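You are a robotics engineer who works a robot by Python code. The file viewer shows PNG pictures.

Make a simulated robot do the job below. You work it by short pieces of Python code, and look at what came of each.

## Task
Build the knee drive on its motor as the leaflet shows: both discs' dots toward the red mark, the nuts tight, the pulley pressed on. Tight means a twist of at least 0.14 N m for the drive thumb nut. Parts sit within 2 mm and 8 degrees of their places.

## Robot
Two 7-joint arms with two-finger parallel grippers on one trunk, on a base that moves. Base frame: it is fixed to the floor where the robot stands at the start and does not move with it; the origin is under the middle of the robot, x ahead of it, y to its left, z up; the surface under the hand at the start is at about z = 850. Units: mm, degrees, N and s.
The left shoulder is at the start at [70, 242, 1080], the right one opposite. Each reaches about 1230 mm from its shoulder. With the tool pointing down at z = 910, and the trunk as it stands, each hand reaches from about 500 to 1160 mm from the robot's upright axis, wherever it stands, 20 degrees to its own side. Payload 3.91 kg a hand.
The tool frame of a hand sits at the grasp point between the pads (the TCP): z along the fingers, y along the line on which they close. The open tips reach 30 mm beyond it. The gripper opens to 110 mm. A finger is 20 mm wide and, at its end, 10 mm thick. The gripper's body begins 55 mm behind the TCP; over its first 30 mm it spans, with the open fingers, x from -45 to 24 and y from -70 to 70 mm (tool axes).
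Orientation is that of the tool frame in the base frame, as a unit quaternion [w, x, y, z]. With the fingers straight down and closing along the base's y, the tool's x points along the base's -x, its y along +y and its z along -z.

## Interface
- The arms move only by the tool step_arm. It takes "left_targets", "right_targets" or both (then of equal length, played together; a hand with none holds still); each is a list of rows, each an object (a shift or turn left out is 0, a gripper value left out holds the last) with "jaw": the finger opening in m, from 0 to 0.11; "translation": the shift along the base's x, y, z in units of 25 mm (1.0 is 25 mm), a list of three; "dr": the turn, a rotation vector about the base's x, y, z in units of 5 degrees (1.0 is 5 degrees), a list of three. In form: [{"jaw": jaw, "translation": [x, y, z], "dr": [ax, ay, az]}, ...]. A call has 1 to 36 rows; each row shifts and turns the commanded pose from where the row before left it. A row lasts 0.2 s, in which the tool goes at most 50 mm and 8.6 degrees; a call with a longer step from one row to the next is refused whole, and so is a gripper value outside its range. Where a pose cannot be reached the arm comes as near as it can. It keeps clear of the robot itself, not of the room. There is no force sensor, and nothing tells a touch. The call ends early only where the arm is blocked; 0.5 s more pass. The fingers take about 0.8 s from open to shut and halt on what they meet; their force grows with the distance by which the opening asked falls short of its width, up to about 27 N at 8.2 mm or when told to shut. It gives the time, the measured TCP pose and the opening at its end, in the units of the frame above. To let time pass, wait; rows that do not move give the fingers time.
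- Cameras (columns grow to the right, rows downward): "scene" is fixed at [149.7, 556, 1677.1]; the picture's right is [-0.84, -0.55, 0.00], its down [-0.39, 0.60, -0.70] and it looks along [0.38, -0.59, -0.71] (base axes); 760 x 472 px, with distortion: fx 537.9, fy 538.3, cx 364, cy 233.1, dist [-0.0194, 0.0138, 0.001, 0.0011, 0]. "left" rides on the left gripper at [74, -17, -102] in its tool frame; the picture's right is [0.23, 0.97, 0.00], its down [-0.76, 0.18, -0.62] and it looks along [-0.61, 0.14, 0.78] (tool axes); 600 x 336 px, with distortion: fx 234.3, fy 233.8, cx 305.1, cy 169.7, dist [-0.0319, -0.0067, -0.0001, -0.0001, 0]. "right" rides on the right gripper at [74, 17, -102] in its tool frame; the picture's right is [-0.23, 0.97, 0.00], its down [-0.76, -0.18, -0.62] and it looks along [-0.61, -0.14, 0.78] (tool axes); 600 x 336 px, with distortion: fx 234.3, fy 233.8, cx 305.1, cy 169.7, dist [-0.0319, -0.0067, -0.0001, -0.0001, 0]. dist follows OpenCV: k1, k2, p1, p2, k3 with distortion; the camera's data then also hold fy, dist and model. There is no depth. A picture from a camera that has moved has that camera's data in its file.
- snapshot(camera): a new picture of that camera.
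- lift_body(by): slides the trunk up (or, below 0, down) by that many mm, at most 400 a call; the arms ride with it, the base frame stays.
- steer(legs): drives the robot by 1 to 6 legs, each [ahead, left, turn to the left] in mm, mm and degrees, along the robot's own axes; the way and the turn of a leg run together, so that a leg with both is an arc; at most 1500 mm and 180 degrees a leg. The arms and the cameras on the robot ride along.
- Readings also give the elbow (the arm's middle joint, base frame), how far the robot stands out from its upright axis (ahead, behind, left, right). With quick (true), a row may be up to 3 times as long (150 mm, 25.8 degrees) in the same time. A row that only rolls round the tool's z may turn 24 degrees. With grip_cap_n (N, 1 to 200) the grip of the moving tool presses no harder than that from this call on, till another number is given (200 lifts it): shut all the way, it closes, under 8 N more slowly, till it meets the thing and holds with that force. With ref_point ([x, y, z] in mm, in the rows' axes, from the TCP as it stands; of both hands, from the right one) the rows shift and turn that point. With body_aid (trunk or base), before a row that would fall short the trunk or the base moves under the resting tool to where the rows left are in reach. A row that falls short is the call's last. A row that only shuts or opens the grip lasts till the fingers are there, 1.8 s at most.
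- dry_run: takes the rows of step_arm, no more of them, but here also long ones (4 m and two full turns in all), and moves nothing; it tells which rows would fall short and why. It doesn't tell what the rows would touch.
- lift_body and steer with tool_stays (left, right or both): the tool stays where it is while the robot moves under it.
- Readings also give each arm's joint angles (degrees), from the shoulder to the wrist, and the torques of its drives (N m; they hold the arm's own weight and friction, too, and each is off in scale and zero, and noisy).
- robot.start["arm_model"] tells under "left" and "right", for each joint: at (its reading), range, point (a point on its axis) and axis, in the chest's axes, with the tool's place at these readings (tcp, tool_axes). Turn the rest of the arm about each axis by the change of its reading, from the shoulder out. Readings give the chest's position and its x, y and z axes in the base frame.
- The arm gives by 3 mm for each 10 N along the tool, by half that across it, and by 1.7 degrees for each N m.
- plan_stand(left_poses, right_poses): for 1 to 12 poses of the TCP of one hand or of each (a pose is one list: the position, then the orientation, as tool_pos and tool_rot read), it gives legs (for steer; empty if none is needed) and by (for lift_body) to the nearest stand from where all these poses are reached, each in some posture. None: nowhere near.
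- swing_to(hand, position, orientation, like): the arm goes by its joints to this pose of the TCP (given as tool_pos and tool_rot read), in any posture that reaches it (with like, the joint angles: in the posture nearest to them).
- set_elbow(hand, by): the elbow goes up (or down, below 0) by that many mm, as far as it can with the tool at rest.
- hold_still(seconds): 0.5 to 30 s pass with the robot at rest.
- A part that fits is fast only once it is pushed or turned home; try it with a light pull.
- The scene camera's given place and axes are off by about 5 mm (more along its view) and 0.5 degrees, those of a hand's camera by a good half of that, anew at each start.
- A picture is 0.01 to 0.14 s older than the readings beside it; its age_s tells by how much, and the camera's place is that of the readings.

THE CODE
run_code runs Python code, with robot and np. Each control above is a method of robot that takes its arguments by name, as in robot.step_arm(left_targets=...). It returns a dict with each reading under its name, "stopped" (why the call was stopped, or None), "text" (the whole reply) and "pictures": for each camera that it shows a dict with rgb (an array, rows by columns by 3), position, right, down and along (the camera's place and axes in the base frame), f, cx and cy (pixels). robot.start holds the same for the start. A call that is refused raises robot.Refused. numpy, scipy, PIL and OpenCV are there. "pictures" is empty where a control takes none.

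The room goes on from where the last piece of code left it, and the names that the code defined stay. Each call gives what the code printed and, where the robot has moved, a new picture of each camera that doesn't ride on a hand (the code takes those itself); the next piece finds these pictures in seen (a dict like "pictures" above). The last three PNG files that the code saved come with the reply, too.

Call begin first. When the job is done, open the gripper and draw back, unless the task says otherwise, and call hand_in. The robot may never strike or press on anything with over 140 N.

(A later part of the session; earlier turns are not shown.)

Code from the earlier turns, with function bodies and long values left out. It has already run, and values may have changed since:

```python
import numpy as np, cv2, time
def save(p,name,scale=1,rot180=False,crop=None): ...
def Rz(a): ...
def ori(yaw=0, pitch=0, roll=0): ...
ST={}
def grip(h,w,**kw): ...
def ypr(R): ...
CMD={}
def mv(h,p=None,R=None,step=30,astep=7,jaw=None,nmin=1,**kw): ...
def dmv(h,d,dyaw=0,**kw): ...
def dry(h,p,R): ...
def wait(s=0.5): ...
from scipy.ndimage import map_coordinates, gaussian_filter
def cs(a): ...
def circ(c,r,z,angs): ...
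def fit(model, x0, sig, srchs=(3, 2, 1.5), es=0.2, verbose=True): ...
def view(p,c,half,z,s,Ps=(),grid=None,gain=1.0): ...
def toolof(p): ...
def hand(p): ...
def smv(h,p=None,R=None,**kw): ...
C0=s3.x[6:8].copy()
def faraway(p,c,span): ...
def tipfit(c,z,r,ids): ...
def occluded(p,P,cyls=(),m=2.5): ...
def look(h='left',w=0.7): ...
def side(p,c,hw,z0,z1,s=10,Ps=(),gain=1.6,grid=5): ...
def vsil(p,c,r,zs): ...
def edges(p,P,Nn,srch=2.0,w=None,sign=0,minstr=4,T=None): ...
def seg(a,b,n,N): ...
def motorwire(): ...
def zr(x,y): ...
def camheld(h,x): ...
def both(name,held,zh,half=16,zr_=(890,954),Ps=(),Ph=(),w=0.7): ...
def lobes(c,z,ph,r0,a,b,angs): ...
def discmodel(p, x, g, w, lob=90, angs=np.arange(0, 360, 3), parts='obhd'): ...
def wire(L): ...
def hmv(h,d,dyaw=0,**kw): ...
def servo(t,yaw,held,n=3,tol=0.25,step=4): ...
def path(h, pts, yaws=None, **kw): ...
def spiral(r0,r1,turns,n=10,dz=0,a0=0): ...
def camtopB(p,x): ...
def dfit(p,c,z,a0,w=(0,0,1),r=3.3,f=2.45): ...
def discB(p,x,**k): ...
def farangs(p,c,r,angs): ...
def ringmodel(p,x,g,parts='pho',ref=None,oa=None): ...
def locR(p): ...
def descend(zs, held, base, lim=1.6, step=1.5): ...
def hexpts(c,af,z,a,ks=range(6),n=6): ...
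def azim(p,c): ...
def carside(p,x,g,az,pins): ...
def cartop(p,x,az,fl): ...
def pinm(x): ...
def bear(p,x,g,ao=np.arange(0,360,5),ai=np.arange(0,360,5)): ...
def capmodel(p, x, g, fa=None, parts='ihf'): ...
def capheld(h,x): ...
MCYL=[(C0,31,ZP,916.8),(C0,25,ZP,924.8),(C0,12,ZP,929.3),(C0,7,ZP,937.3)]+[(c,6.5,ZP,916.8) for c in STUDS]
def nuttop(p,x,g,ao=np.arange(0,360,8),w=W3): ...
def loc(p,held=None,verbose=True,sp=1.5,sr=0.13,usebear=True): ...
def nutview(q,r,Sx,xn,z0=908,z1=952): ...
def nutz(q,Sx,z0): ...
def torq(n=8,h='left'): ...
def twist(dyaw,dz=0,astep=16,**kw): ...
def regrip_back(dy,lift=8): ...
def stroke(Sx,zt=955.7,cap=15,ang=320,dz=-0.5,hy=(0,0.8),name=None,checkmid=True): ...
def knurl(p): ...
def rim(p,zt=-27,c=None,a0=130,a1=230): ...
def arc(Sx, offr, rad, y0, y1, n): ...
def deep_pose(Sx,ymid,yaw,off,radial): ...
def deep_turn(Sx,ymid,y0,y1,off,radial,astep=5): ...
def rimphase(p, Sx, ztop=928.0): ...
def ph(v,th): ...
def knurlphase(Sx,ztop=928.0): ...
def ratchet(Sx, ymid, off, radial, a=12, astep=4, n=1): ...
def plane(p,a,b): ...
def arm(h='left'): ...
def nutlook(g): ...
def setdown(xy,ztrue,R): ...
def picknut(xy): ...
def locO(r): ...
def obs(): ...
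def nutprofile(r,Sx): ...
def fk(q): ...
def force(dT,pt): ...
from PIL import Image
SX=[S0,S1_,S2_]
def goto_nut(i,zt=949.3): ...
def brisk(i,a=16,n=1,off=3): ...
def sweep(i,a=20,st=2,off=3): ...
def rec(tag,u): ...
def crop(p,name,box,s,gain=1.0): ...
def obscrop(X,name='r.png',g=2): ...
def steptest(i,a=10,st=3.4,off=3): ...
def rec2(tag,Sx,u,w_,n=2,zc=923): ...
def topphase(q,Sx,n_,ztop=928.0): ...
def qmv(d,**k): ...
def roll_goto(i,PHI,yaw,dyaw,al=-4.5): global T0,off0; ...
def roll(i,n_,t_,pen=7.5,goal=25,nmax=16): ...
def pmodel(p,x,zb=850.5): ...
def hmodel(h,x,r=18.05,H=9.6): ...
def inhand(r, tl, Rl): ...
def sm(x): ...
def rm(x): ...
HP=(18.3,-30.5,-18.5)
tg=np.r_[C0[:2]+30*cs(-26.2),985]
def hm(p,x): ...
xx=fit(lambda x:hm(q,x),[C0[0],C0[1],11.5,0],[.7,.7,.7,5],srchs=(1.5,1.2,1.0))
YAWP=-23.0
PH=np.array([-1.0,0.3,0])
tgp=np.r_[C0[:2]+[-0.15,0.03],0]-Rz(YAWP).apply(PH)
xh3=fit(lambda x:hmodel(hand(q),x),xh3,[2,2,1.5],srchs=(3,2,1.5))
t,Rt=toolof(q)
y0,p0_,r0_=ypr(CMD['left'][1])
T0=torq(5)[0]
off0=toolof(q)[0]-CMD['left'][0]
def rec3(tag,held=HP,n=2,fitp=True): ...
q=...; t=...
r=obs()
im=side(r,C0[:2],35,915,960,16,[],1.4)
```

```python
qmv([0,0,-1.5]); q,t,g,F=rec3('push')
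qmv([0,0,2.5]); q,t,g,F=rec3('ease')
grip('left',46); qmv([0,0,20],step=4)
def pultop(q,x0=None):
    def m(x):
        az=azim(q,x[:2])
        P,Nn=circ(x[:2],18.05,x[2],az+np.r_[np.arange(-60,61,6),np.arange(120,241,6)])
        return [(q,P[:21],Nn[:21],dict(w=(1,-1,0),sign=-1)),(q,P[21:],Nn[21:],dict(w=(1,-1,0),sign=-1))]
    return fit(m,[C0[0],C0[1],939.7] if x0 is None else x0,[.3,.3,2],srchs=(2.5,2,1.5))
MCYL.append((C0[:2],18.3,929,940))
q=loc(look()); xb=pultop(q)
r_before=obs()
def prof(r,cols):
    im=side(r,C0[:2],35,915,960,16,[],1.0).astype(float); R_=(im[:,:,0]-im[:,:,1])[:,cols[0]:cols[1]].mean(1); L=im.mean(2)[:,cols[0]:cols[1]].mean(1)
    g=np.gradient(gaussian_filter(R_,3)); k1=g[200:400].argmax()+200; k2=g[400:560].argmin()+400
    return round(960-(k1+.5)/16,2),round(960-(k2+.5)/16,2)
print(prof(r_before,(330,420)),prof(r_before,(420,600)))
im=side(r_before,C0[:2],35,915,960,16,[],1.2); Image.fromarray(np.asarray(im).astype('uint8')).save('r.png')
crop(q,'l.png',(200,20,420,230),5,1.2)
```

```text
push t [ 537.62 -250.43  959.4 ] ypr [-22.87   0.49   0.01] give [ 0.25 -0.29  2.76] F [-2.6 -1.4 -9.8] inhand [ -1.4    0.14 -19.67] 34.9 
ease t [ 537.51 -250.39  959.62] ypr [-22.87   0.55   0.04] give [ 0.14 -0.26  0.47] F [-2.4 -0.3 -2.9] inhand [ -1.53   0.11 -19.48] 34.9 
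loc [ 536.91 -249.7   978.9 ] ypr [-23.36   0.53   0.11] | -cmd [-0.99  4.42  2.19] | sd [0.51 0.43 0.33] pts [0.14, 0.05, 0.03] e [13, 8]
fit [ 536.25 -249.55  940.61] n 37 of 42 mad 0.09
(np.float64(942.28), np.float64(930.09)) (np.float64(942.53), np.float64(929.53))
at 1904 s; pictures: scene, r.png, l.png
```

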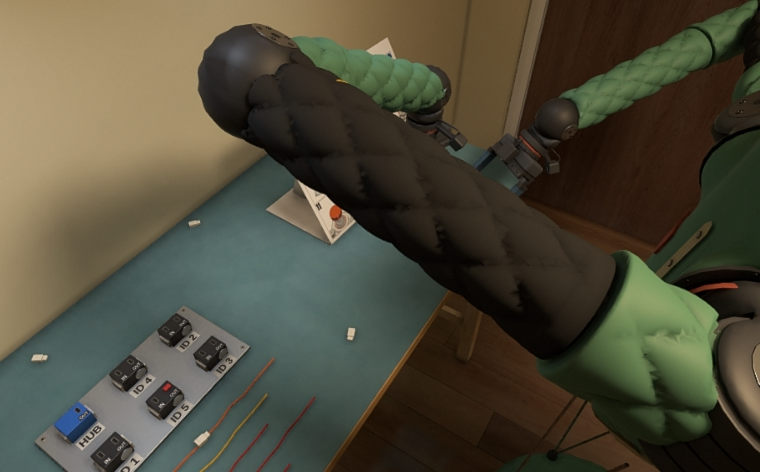

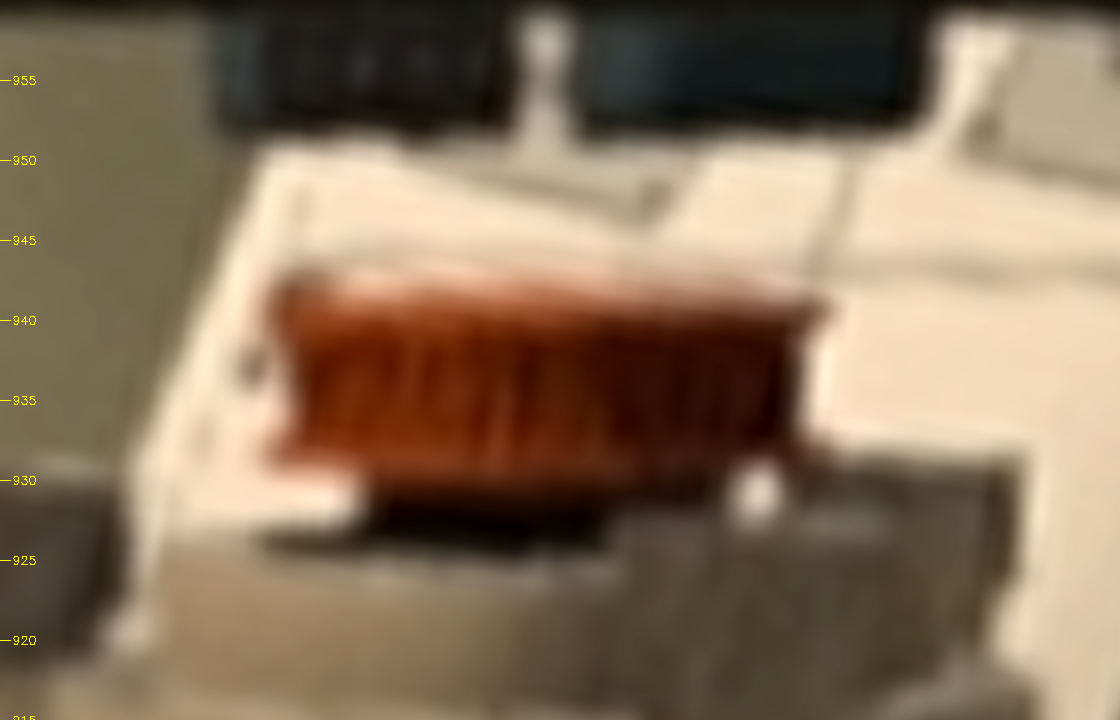

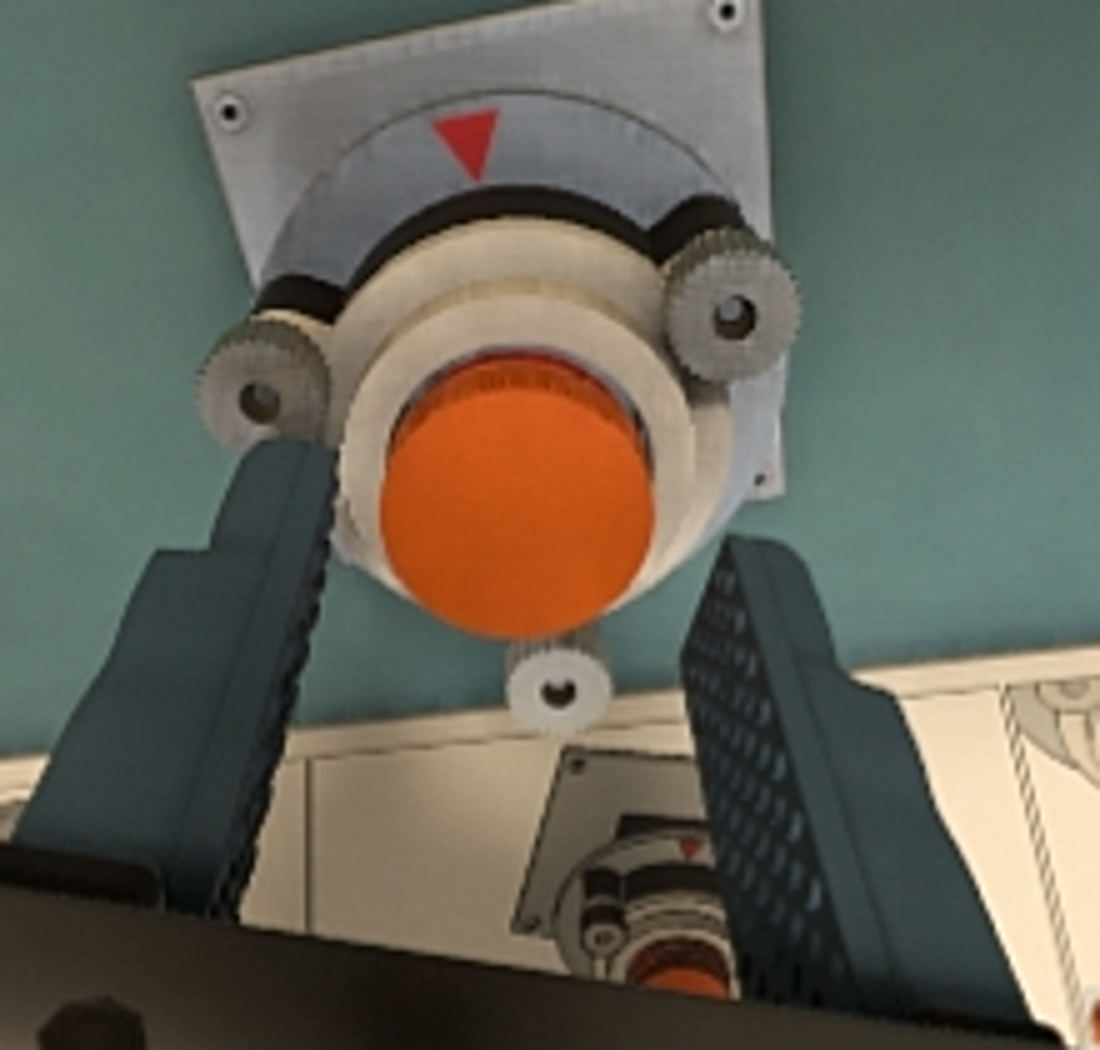

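```python
grip('left',0)
t=toolof(q)[0]; qmv([C0[0]-t[0],C0[1]-t[1],972-t[2]],step=3)
T0=torq(5)[0]; q=loc(look(w=0)); off0=toolof(q)[0]-CMD['left'][0]
for k in range(12):
    qmv([0,0,-2.0]); q,t,g,F=rec3('press',None,fitp=False); print('      side',prof(obs(),(330,420)))
    if F[2]<-50 or ST['stopped'] or np.linalg.norm(t[:2]-C0[:2])>5: break
r=obs(); im=side(r,C0[:2],35,915,960,16,[],1.2); Image.fromarray(np.asarray(im).astype('uint8')).save('r.png')
```

```text
loc [ 537.85 -250.28  971.7 ] ypr [-23.34   0.34   0.1 ] | -cmd [-0.45  3.84  1.89] | sd [0.41 0.39 0.26] pts [0.09, 0.01, 0.04] e [22, 8]
press t [ 537.59 -250.3   970.1 ] ypr [-23.34   0.35   0.05] give [-0.26 -0.02  0.41] F [-0.4 -0.6 -1.6]  0.0 
      side (np.float64(942.16), np.float64(930.09))
press t [ 537.56 -250.15  970.05] ypr [-23.37   0.39  -0.06] give [-0.29  0.13  2.35] F [ 0.2  1.  -7. ]  0.0 
      side (np.float64(942.22), np.float64(929.97))
press t [ 537.65 -250.31  969.97] ypr [-23.39   0.26   0.03] give [-0.2  -0.04  4.28] F [  2.1  -1.8 -12.3]  0.0 
      side (np.float64(942.28), np.float64(930.16))
press t [ 537.56 -250.2   969.9 ] ypr [-23.34   0.41  -0.02] give [-0.28  0.08  6.2 ] F [  1.5  -0.4 -17.2]  0.0 
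      side (np.float64(942.22), np.float64(929.22))
press t [ 537.63 -250.34  969.86] ypr [-23.34   0.3    0.06] give [-0.22 -0.07  8.16] F [  3.7  -3.5 -22.2]  0.0 
      side (np.float64(942.22), np.float64(929.16))
press t [ 537.57 -250.3   969.76] ypr [-23.33   0.45   0.02] give [-0.28 -0.02 10.06] F [  2.6  -2.3 -27.4]  0.0 
      side (np.float64(942.34), np.float64(929.28))
press t [ 537.6  -250.29  969.83] ypr [-23.32   0.46  -0.  ] give [-0.25 -0.01 12.14] F [  2.9  -1.4 -29.2]  0.0 
      side (np.float64(942.28), np.float64(929.09))
press t [ 537.62 -250.33  969.77] ypr [-23.32   0.47   0.  ] give [-0.23 -0.05 14.07] F [  3.2  -2.5 -37.6]  0.0 
      side (np.float64(942.41), np.float64(929.34))
press t [ 537.61 -250.35  969.74] ypr [-23.31   0.49   0.01] give [-0.24 -0.08 16.04] F [  3.6  -2.6 -39.3]  0.0 
      side (np.float64(942.41), np.float64(929.28))
press t [ 537.56 -250.58  969.66] ypr [-23.27   0.49   0.15] give [-0.29 -0.31 17.97] F [  4.1  -3.4 -46.3]  0.0 
      side (np.float64(940.66), np.float64(927.53))
press t [ 537.58 -250.65  969.61] ypr [-23.26   0.48   0.16] give [-0.27 -0.37 19.92] F [  4.7  -4.2 -48.9]  0.0 
      side (np.float64(940.84), np.float64(927.59))
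press t [ 537.59 -250.7   969.63] ypr [-23.26   0.49   0.17] give [-0.26 -0.42 21.94] F [  4.6  -4.6 -54. ]  0.0 
      side (np.float64(940.91), np.float64(927.66))
at 1925 s; pictures: scene, r.png
```

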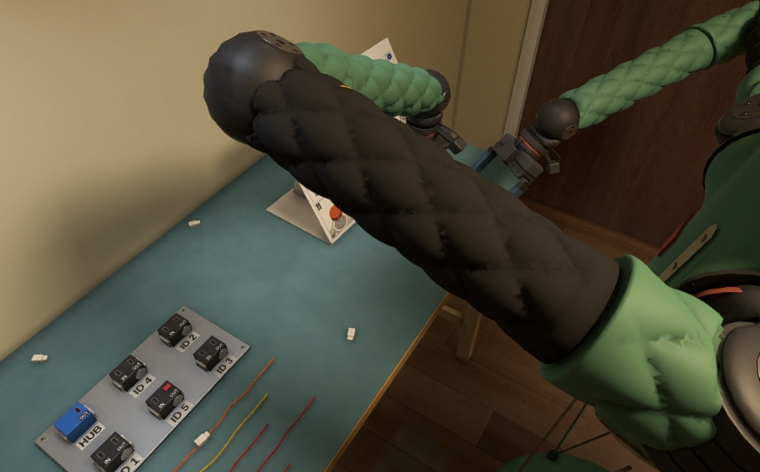

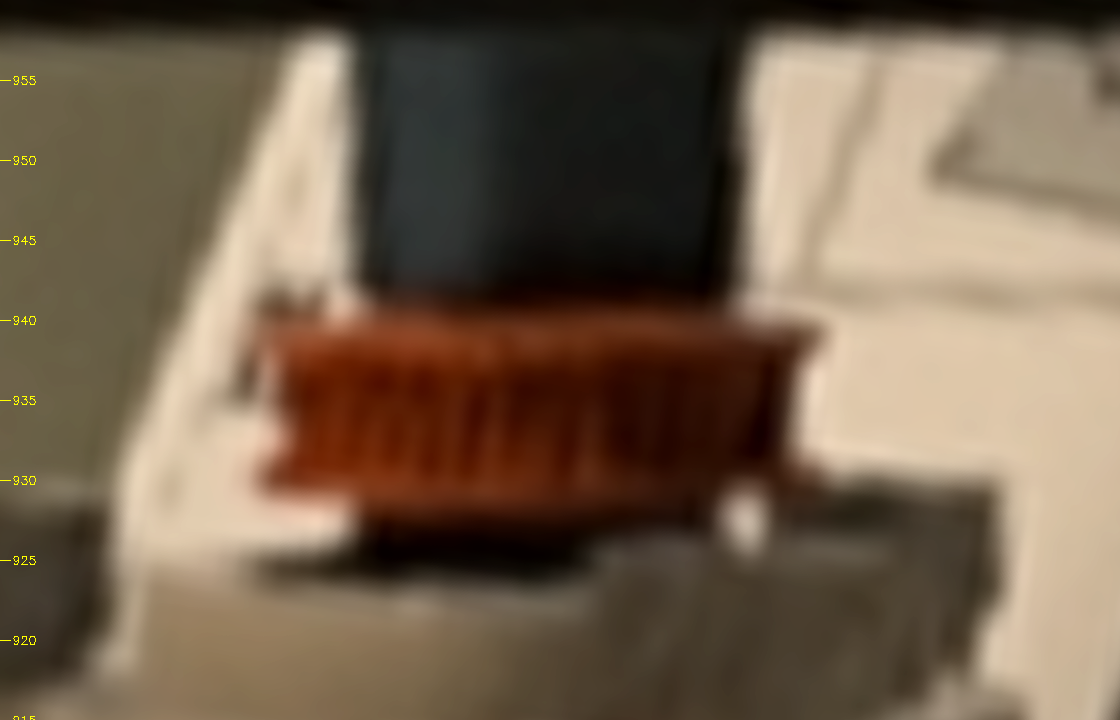

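```python
qmv([0,0,22],step=3); q,t,g,F=rec3('unloaded',None,fitp=False)
qmv([0,0,8],step=4); grip('left',46)
q=loc(look()); xa=pultop(q); t=toolof(q)[0]
tg=np.r_[C0[:2]+[-0.4,0],962.5]-Rz(YAWP).apply([0,0.25,0])
qmv([tg[0]-t[0],tg[1]-t[1],0]); qmv([0,0,tg[2]-t[2]],step=3)
T0=torq(5)[0]; q=loc(look(w=0)); off0=toolof(q)[0]-CMD['left'][0]
grip('left',0,grip_cap_n=5); wait(0.5)
xh3=np.array([0,0.25,-22.3])
q,t,g,F=rec3('held',(18.3,-33,-21))
for k in range(4):
    qmv([0,0,0.9]); q,t,g,F=rec3('pull',(18.3,-35,-21)); print('    pulley top',pultop(q))
    if F[2]>5.5: break
r=obs(); im=side(r,C0[:2],35,915,960,16,[],1.2); Image.fromarray(np.asarray(im).astype('uint8')).save('r.png')
```

```text
unloaded t [ 536.89 -250.54  970.77] ypr [-23.32   0.44   0.16] give [-0.96 -0.26  1.08] F [ 0.3  0.1 -1. ]  0.0 
loc [ 537.52 -250.28  977.85] ypr [-23.3    0.25   0.23] | -cmd [-0.78  3.84  2.04] | sd [0.38 0.43 0.32] pts [0.15, 0.03, 0.04] e [13, 8]
fit [ 536.65 -249.99  940.05] n 38 of 42 mad 0.12
loc [ 536.84 -250.09  962.51] ypr [-23.36   0.25   0.11] | -cmd [-0.74  3.67  2.05] | sd [0.36 0.4  0.3 ] pts [0.11, 0.04, 0.04] e [9, 12]
held t [ 536.7  -249.94  962.55] ypr [-23.39   0.51  -0.07] give [-0.15  0.15  0.03] F [ 0.3 -0.8  0.7] inhand [ -0.18   0.09 -22.06] 35.3 
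pull t [ 536.79 -249.41  962.74] ypr [-23.39   0.47  -0.03] give [-0.06  0.69 -0.68] F [-0.1 -0.   0.6] inhand [  0.38   0.17 -22.83] 35.3 
fit [ 536.89 -249.36  940.66] n 39 of 42 mad 0.11
    pulley top [ 536.89 -249.36  940.66]
pull t [ 536.84 -249.92  963.15] ypr [-23.41   0.36  -0.13] give [-0.01  0.18 -1.17] F [-0.2 -1.   4.4] inhand [ -0.04   0.2  -22.25] 35.3 
fit [ 536.51 -249.74  941.56] n 38 of 42 mad 0.1
    pulley top [ 536.51 -249.74  941.56]
pull t [ 536.75 -249.54  963.38] ypr [-23.4    0.36  -0.2 ] give [-0.09  0.56 -1.83] F [-0.   1.   4.1] inhand [  0.14   0.15 -22.5 ] 35.3 
fit [ 536.23 -249.46  941.99] n 38 of 42 mad 0.13
    pulley top [ 536.23 -249.46  941.99]
pull t [ 537.05 -249.69  963.64] ypr [-23.47   0.23  -0.14] give [ 0.21  0.41 -2.47] F [ 1.5 -0.   8.1] inhand [ -0.04   0.17 -22.64] 35.3 
fit [ 536.98 -249.56  941.25] n 39 of 42 mad 0.14
    pulley top [ 536.98 -249.56  941.25]
at 1944 s; pictures: scene, r.png
```

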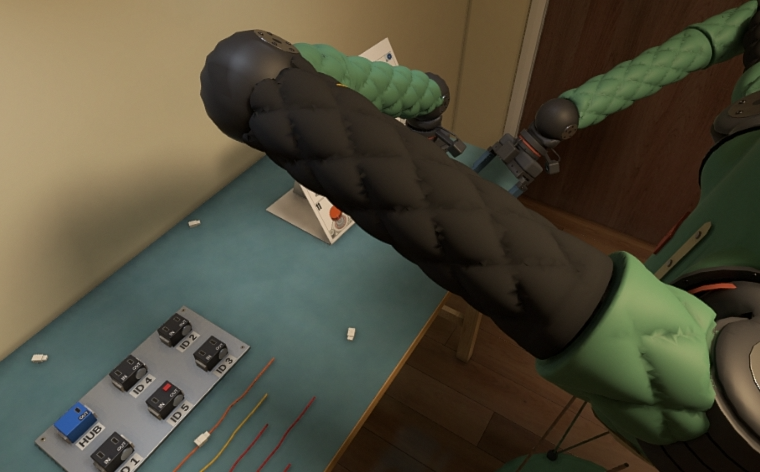

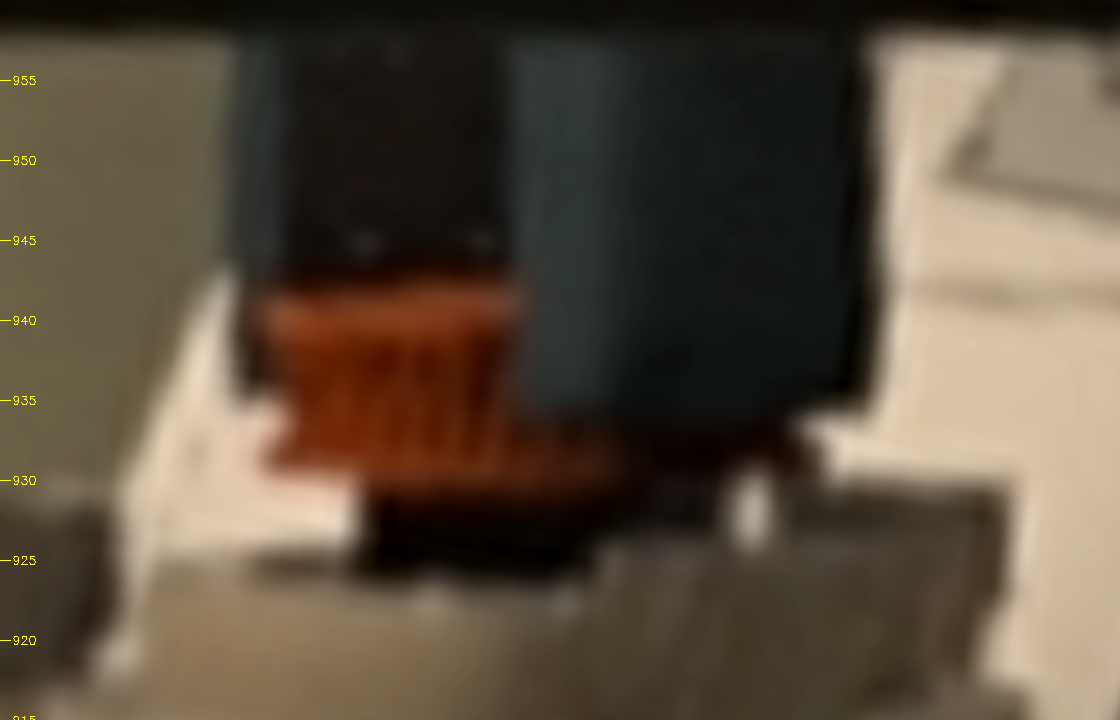

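```python
qmv([0,0,-4.6],step=1.5); q,t,g,F=rec3('back',(18.3,-33,-21))
grip('left',46,grip_cap_n=200); qmv([0,0,16],step=4)
q=loc(look()); print('top',pultop(q)); grip('left',0)
t=toolof(q)[0]; qmv([C0[0]-t[0],C0[1]-t[1],972-t[2]],step=3)
T0=torq(5)[0]; q=loc(look(w=0)); off0=toolof(q)[0]-CMD['left'][0]
for d in (2,2,4,4,4,4,3,3):
    qmv([0,0,-d],step=2); q,t,g,F=rec3('press',None,fitp=False)
    if F[2]<-60 or ST['stopped'] or np.linalg.norm(t[:2]-C0[:2])>5: break
r=obs(); im=side(r,C0[:2],35,915,960,16,[],1.2); Image.fromarray(np.asarray(im).astype('uint8')).save('r.png')
qmv([0,0,g[2]+10],step=3); q,t,g,F=rec3('free',None,fitp=False)
r=obs(); im=side(r,C0[:2],35,915,960,16,[],1.2); Image.fromarray(np.asarray(im).astype('uint8')).save('r2.png')
```

```text
back t [ 537.   -249.58  962.7 ] ypr [-23.36   0.44  -0.06] give [0.15 0.52 1.19] F [-0.4  0.5 -2.2] inhand [  0.09   0.14 -22.82] 35.3 
loc [ 536.66 -249.59  976.68] ypr [-23.37   0.39  -0.07] | -cmd [-0.93  4.17  1.21] | sd [0.39 0.46 0.36] pts [0.24, 0.05, 0.1] e [11, 8]
fit [ 537.05 -249.54  940.07] n 37 of 42 mad 0.1
top [ 537.05 -249.54  940.07]
loc [ 537.26 -249.73  973.12] ypr [-23.02   0.2   -0.02] | -cmd [-0.97  4.13  2.34] | sd [0.36 0.41 0.25] pts [0.22, 0.04, 0.07] e [26, 8]
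press t [ 537.85 -250.02  970.54] ypr [-23.     0.22   0.02] give [ 0.58 -0.28 -0.58] F [-0.5  0.2  0.1]  0.1 
press t [ 537.39 -249.94  969.95] ypr [-23.03   0.16  -0.02] give [ 0.12 -0.2   0.83] F [ 1.1 -0.8 -4.1]  0.1 
press t [ 537.48 -250.03  969.79] ypr [-23.02   0.16  -0.  ] give [ 0.21 -0.3   4.67] F [  2.4  -1.7 -14.2]  0.1 
press t [ 537.42 -249.95  969.66] ypr [-23.04   0.32  -0.1 ] give [ 0.15 -0.22  8.54] F [  2.   -0.5 -22.3]  0.1 
press t [ 537.38 -249.98  969.49] ypr [-23.03   0.37  -0.1 ] give [ 0.12 -0.24 12.37] F [  2.6  -1.4 -31.1]  0.1 
press t [ 537.34 -249.99  969.5 ] ypr [-23.05   0.4   -0.09] give [ 0.08 -0.26 16.38] F [  3.3  -3.3 -41.3]  0.1 
press t [ 537.35 -250.05  969.42] ypr [-23.06   0.41  -0.07] give [ 0.08 -0.32 19.3 ] F [  3.8  -4.  -49. ]  0.1 
press t [ 537.37 -250.14  969.29] ypr [-23.06   0.4   -0.03] give [ 0.1  -0.41 22.17] F [  5.6  -5.1 -58. ]  0.1 
free t [ 537.69 -249.91  978.85] ypr [-22.99   0.21  -0.01] give [ 0.42 -0.18 -0.44] F [-0.5  0.  -1.2]  0.1
at 1969 s; pictures: scene, r.png, r2.png
```

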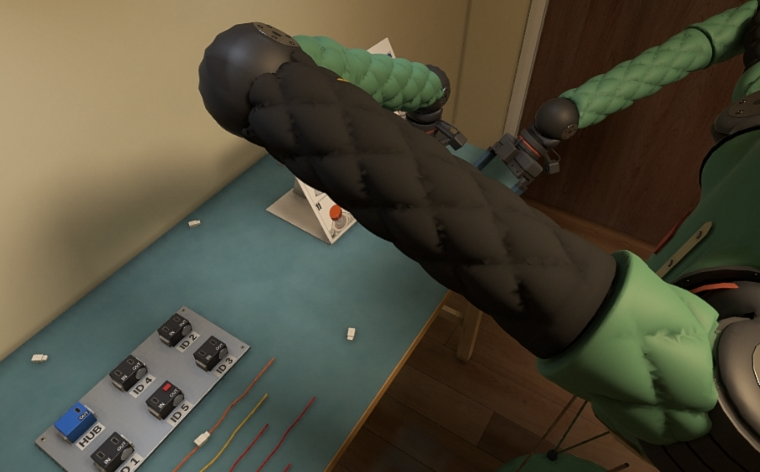

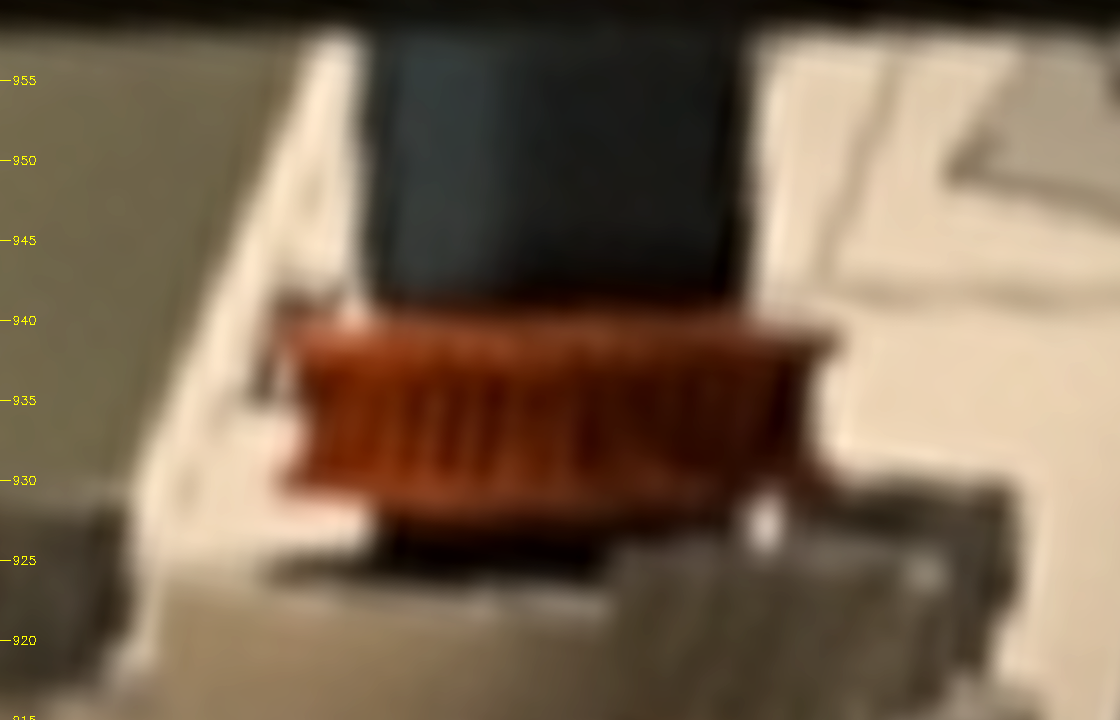

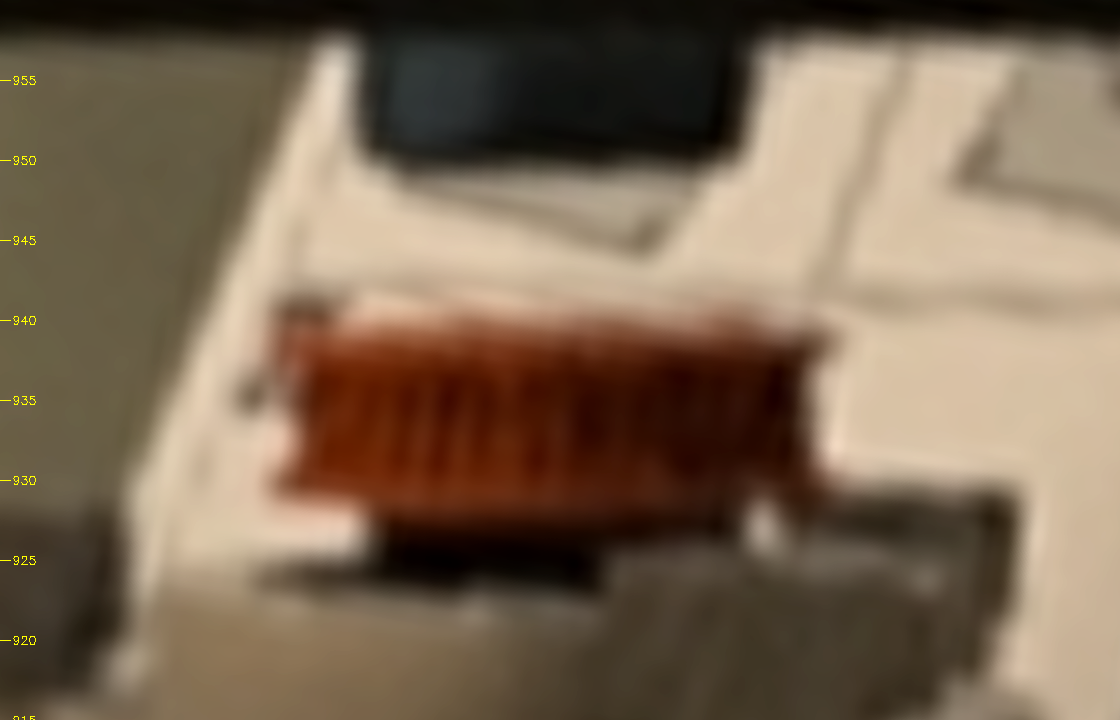

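```python
dmv('left',[0,0,30],step=8); grip('left',80)
dmv('left',[45,-5,5],23,step=10)
q=loc(look()); print('pulley top',pultop(q))
crop(q,'l.png',(150,0,470,230),4,1.1)
r=obs(); print([round(nutprofile(r,S),1) for S in SX])
r=obscrop(np.r_[C0[:2],920])
```

```text
dev left [-0.64  3.66  2.94] 0.6310071424048501 time: 1970.0
loc [ 582.92 -254.55 1013.55] ypr [-0.21  0.48  0.01] | -cmd [-0.31  4.32  1.59] | sd [0.52 0.46 0.41] pts [0.03, 0.08] e [51]
fit [ 537.64 -249.83  939.45] n 42 of 42 mad 0.1
pulley top [ 537.64 -249.83  939.45]
[np.float64(927.8), np.float64(927.4), np.float64(927.4)]
at 1973 s; pictures: scene, l.png, r.png
```

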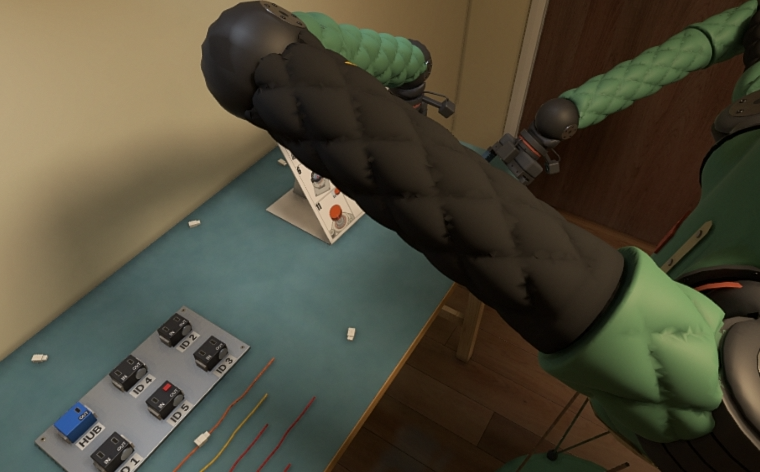

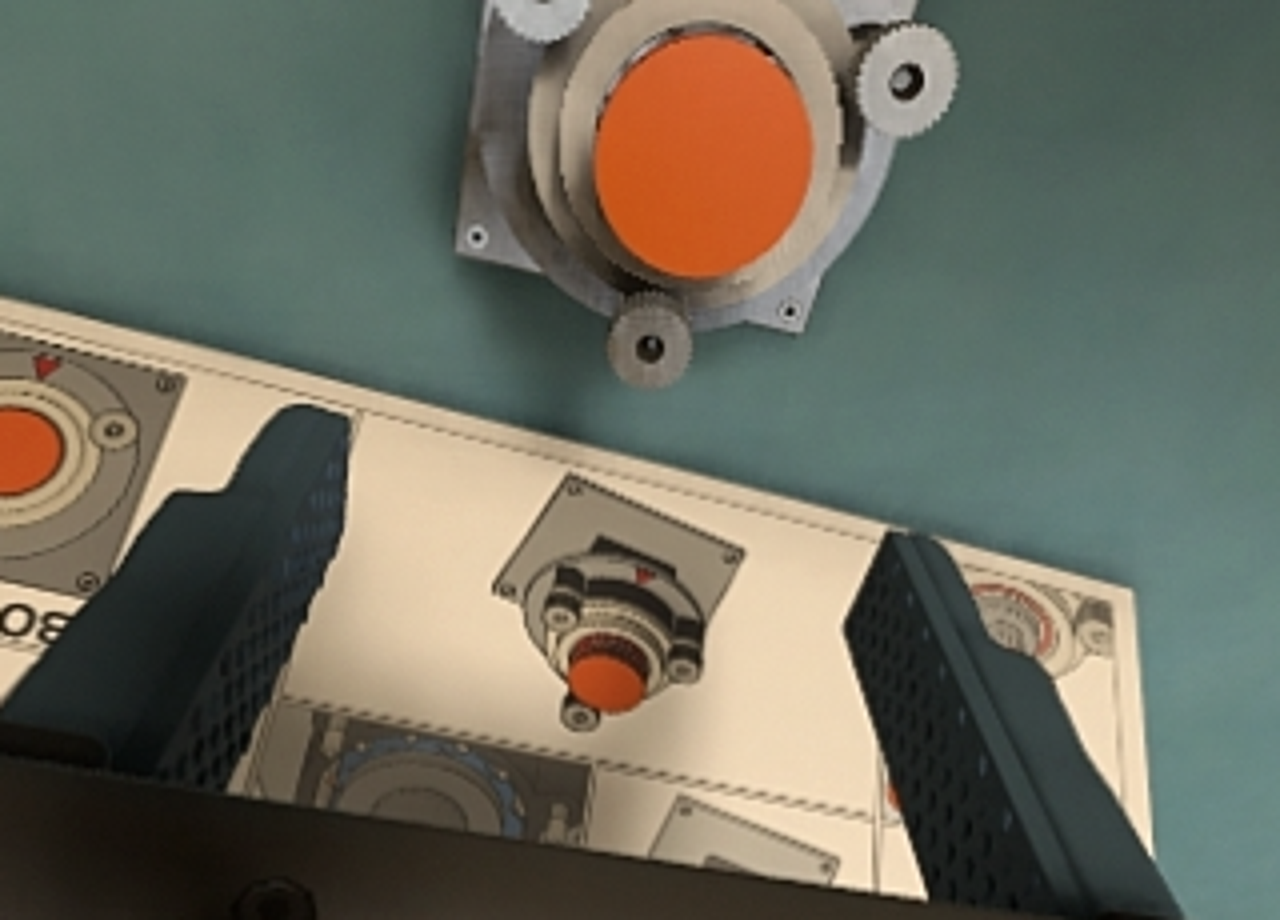

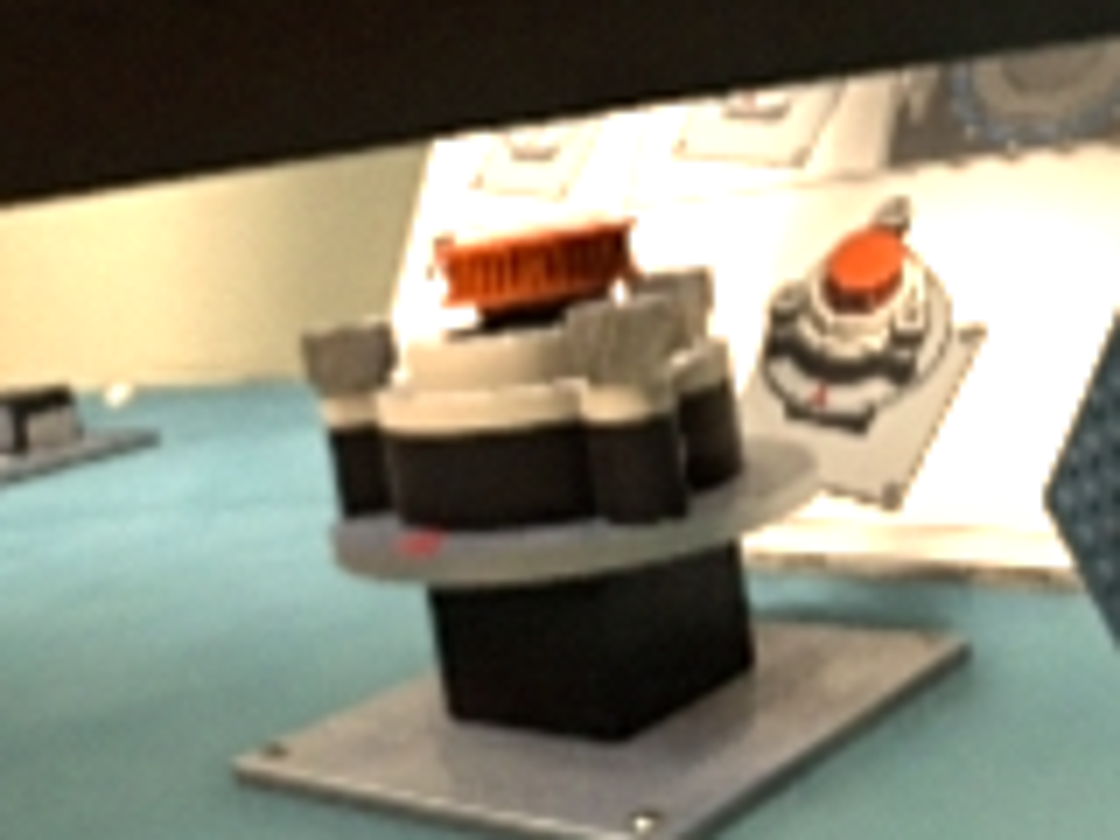

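```python
smv('left',np.array([520,-200,1050.]),step=15)
print(dry('left',np.array([480,80,1050.]),CMD['left'][1]))
smv('left',np.array([480,80,1050.]),step=20)
grip('left',110)
print(ST['left_elbow'],ST['left_tool_pos'],ST['stopped'])
pr=CMD['right'][0]+[10,-70,25]; d=dry('right',pr,CMD['right'][1]); print(d)
if 'every' in d: mv('right',pr,CMD['right'][1],step=12)
print(ST['right_elbow'],ST['right_tool_pos'],ST['stopped'])
wait(2)
r=look('right',0); save(r,'r.png',2,True)
p=robot.snapshot(camera='scene')['pictures']['scene']
Image.fromarray(p['rgb']).resize((1520,944),Image.BICUBIC).save('s.png')
Image.fromarray(robot.start['pictures']['scene']['rgb']).resize((1520,944),Image.BICUBIC).save('s0.png')
```

```text
every row is in reach
[365.9, 524.9, 1462.6] [478.4, 81.8, 1050.9] None
every row is in reach
[-28.3, -821.7, 1270.2] [420.1, -425.3, 950.0] None
at 1983 s; pictures: scene, r.png, s.png, s0.png
```

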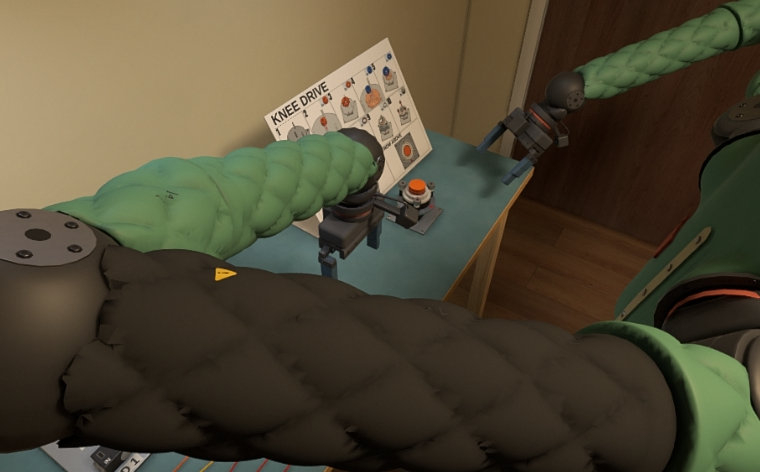

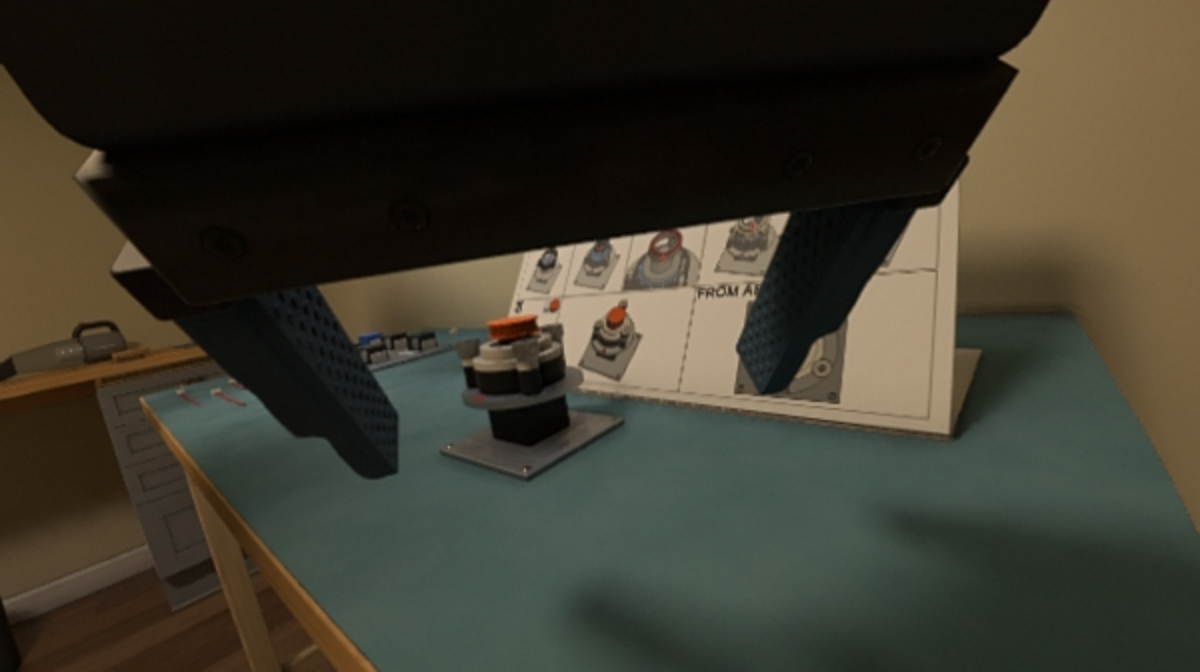

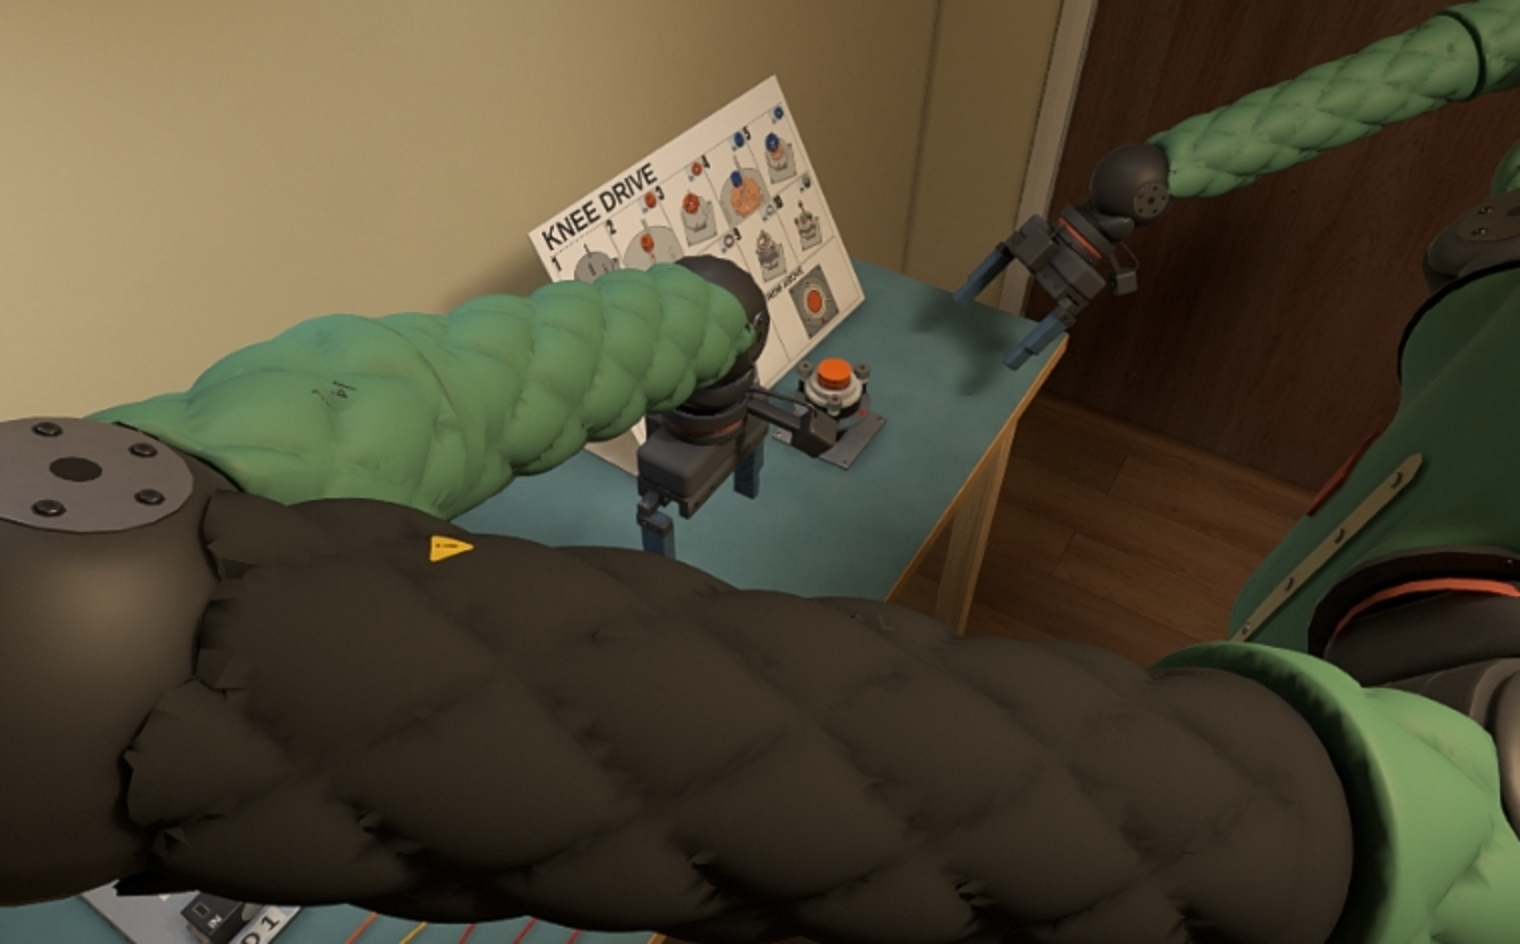

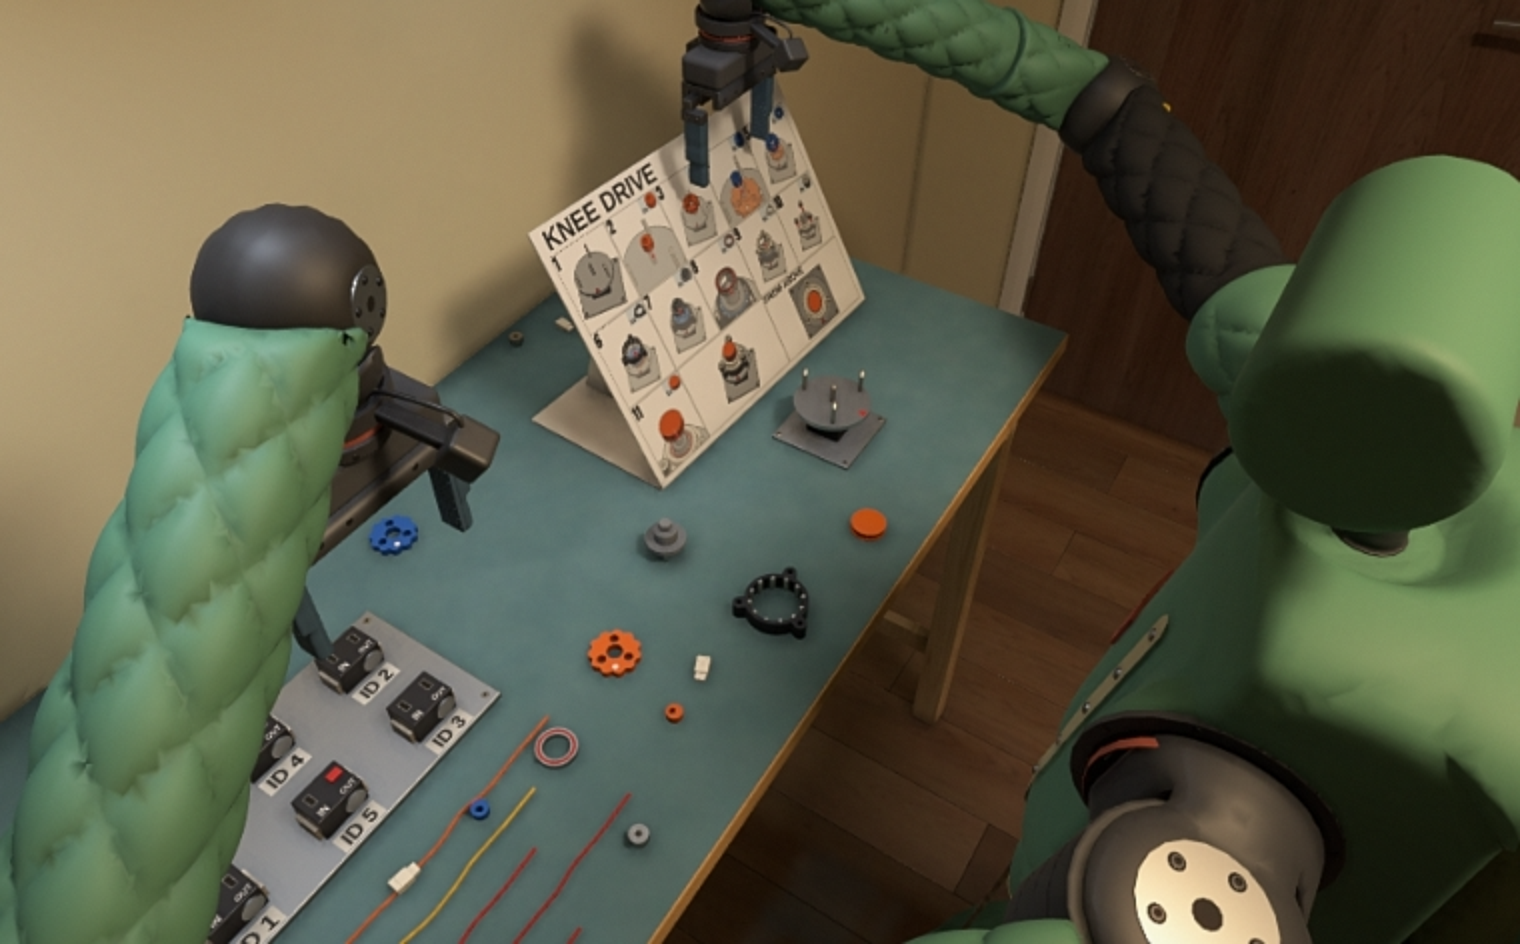

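Request:
hand_in()

```text
Handed in.
```

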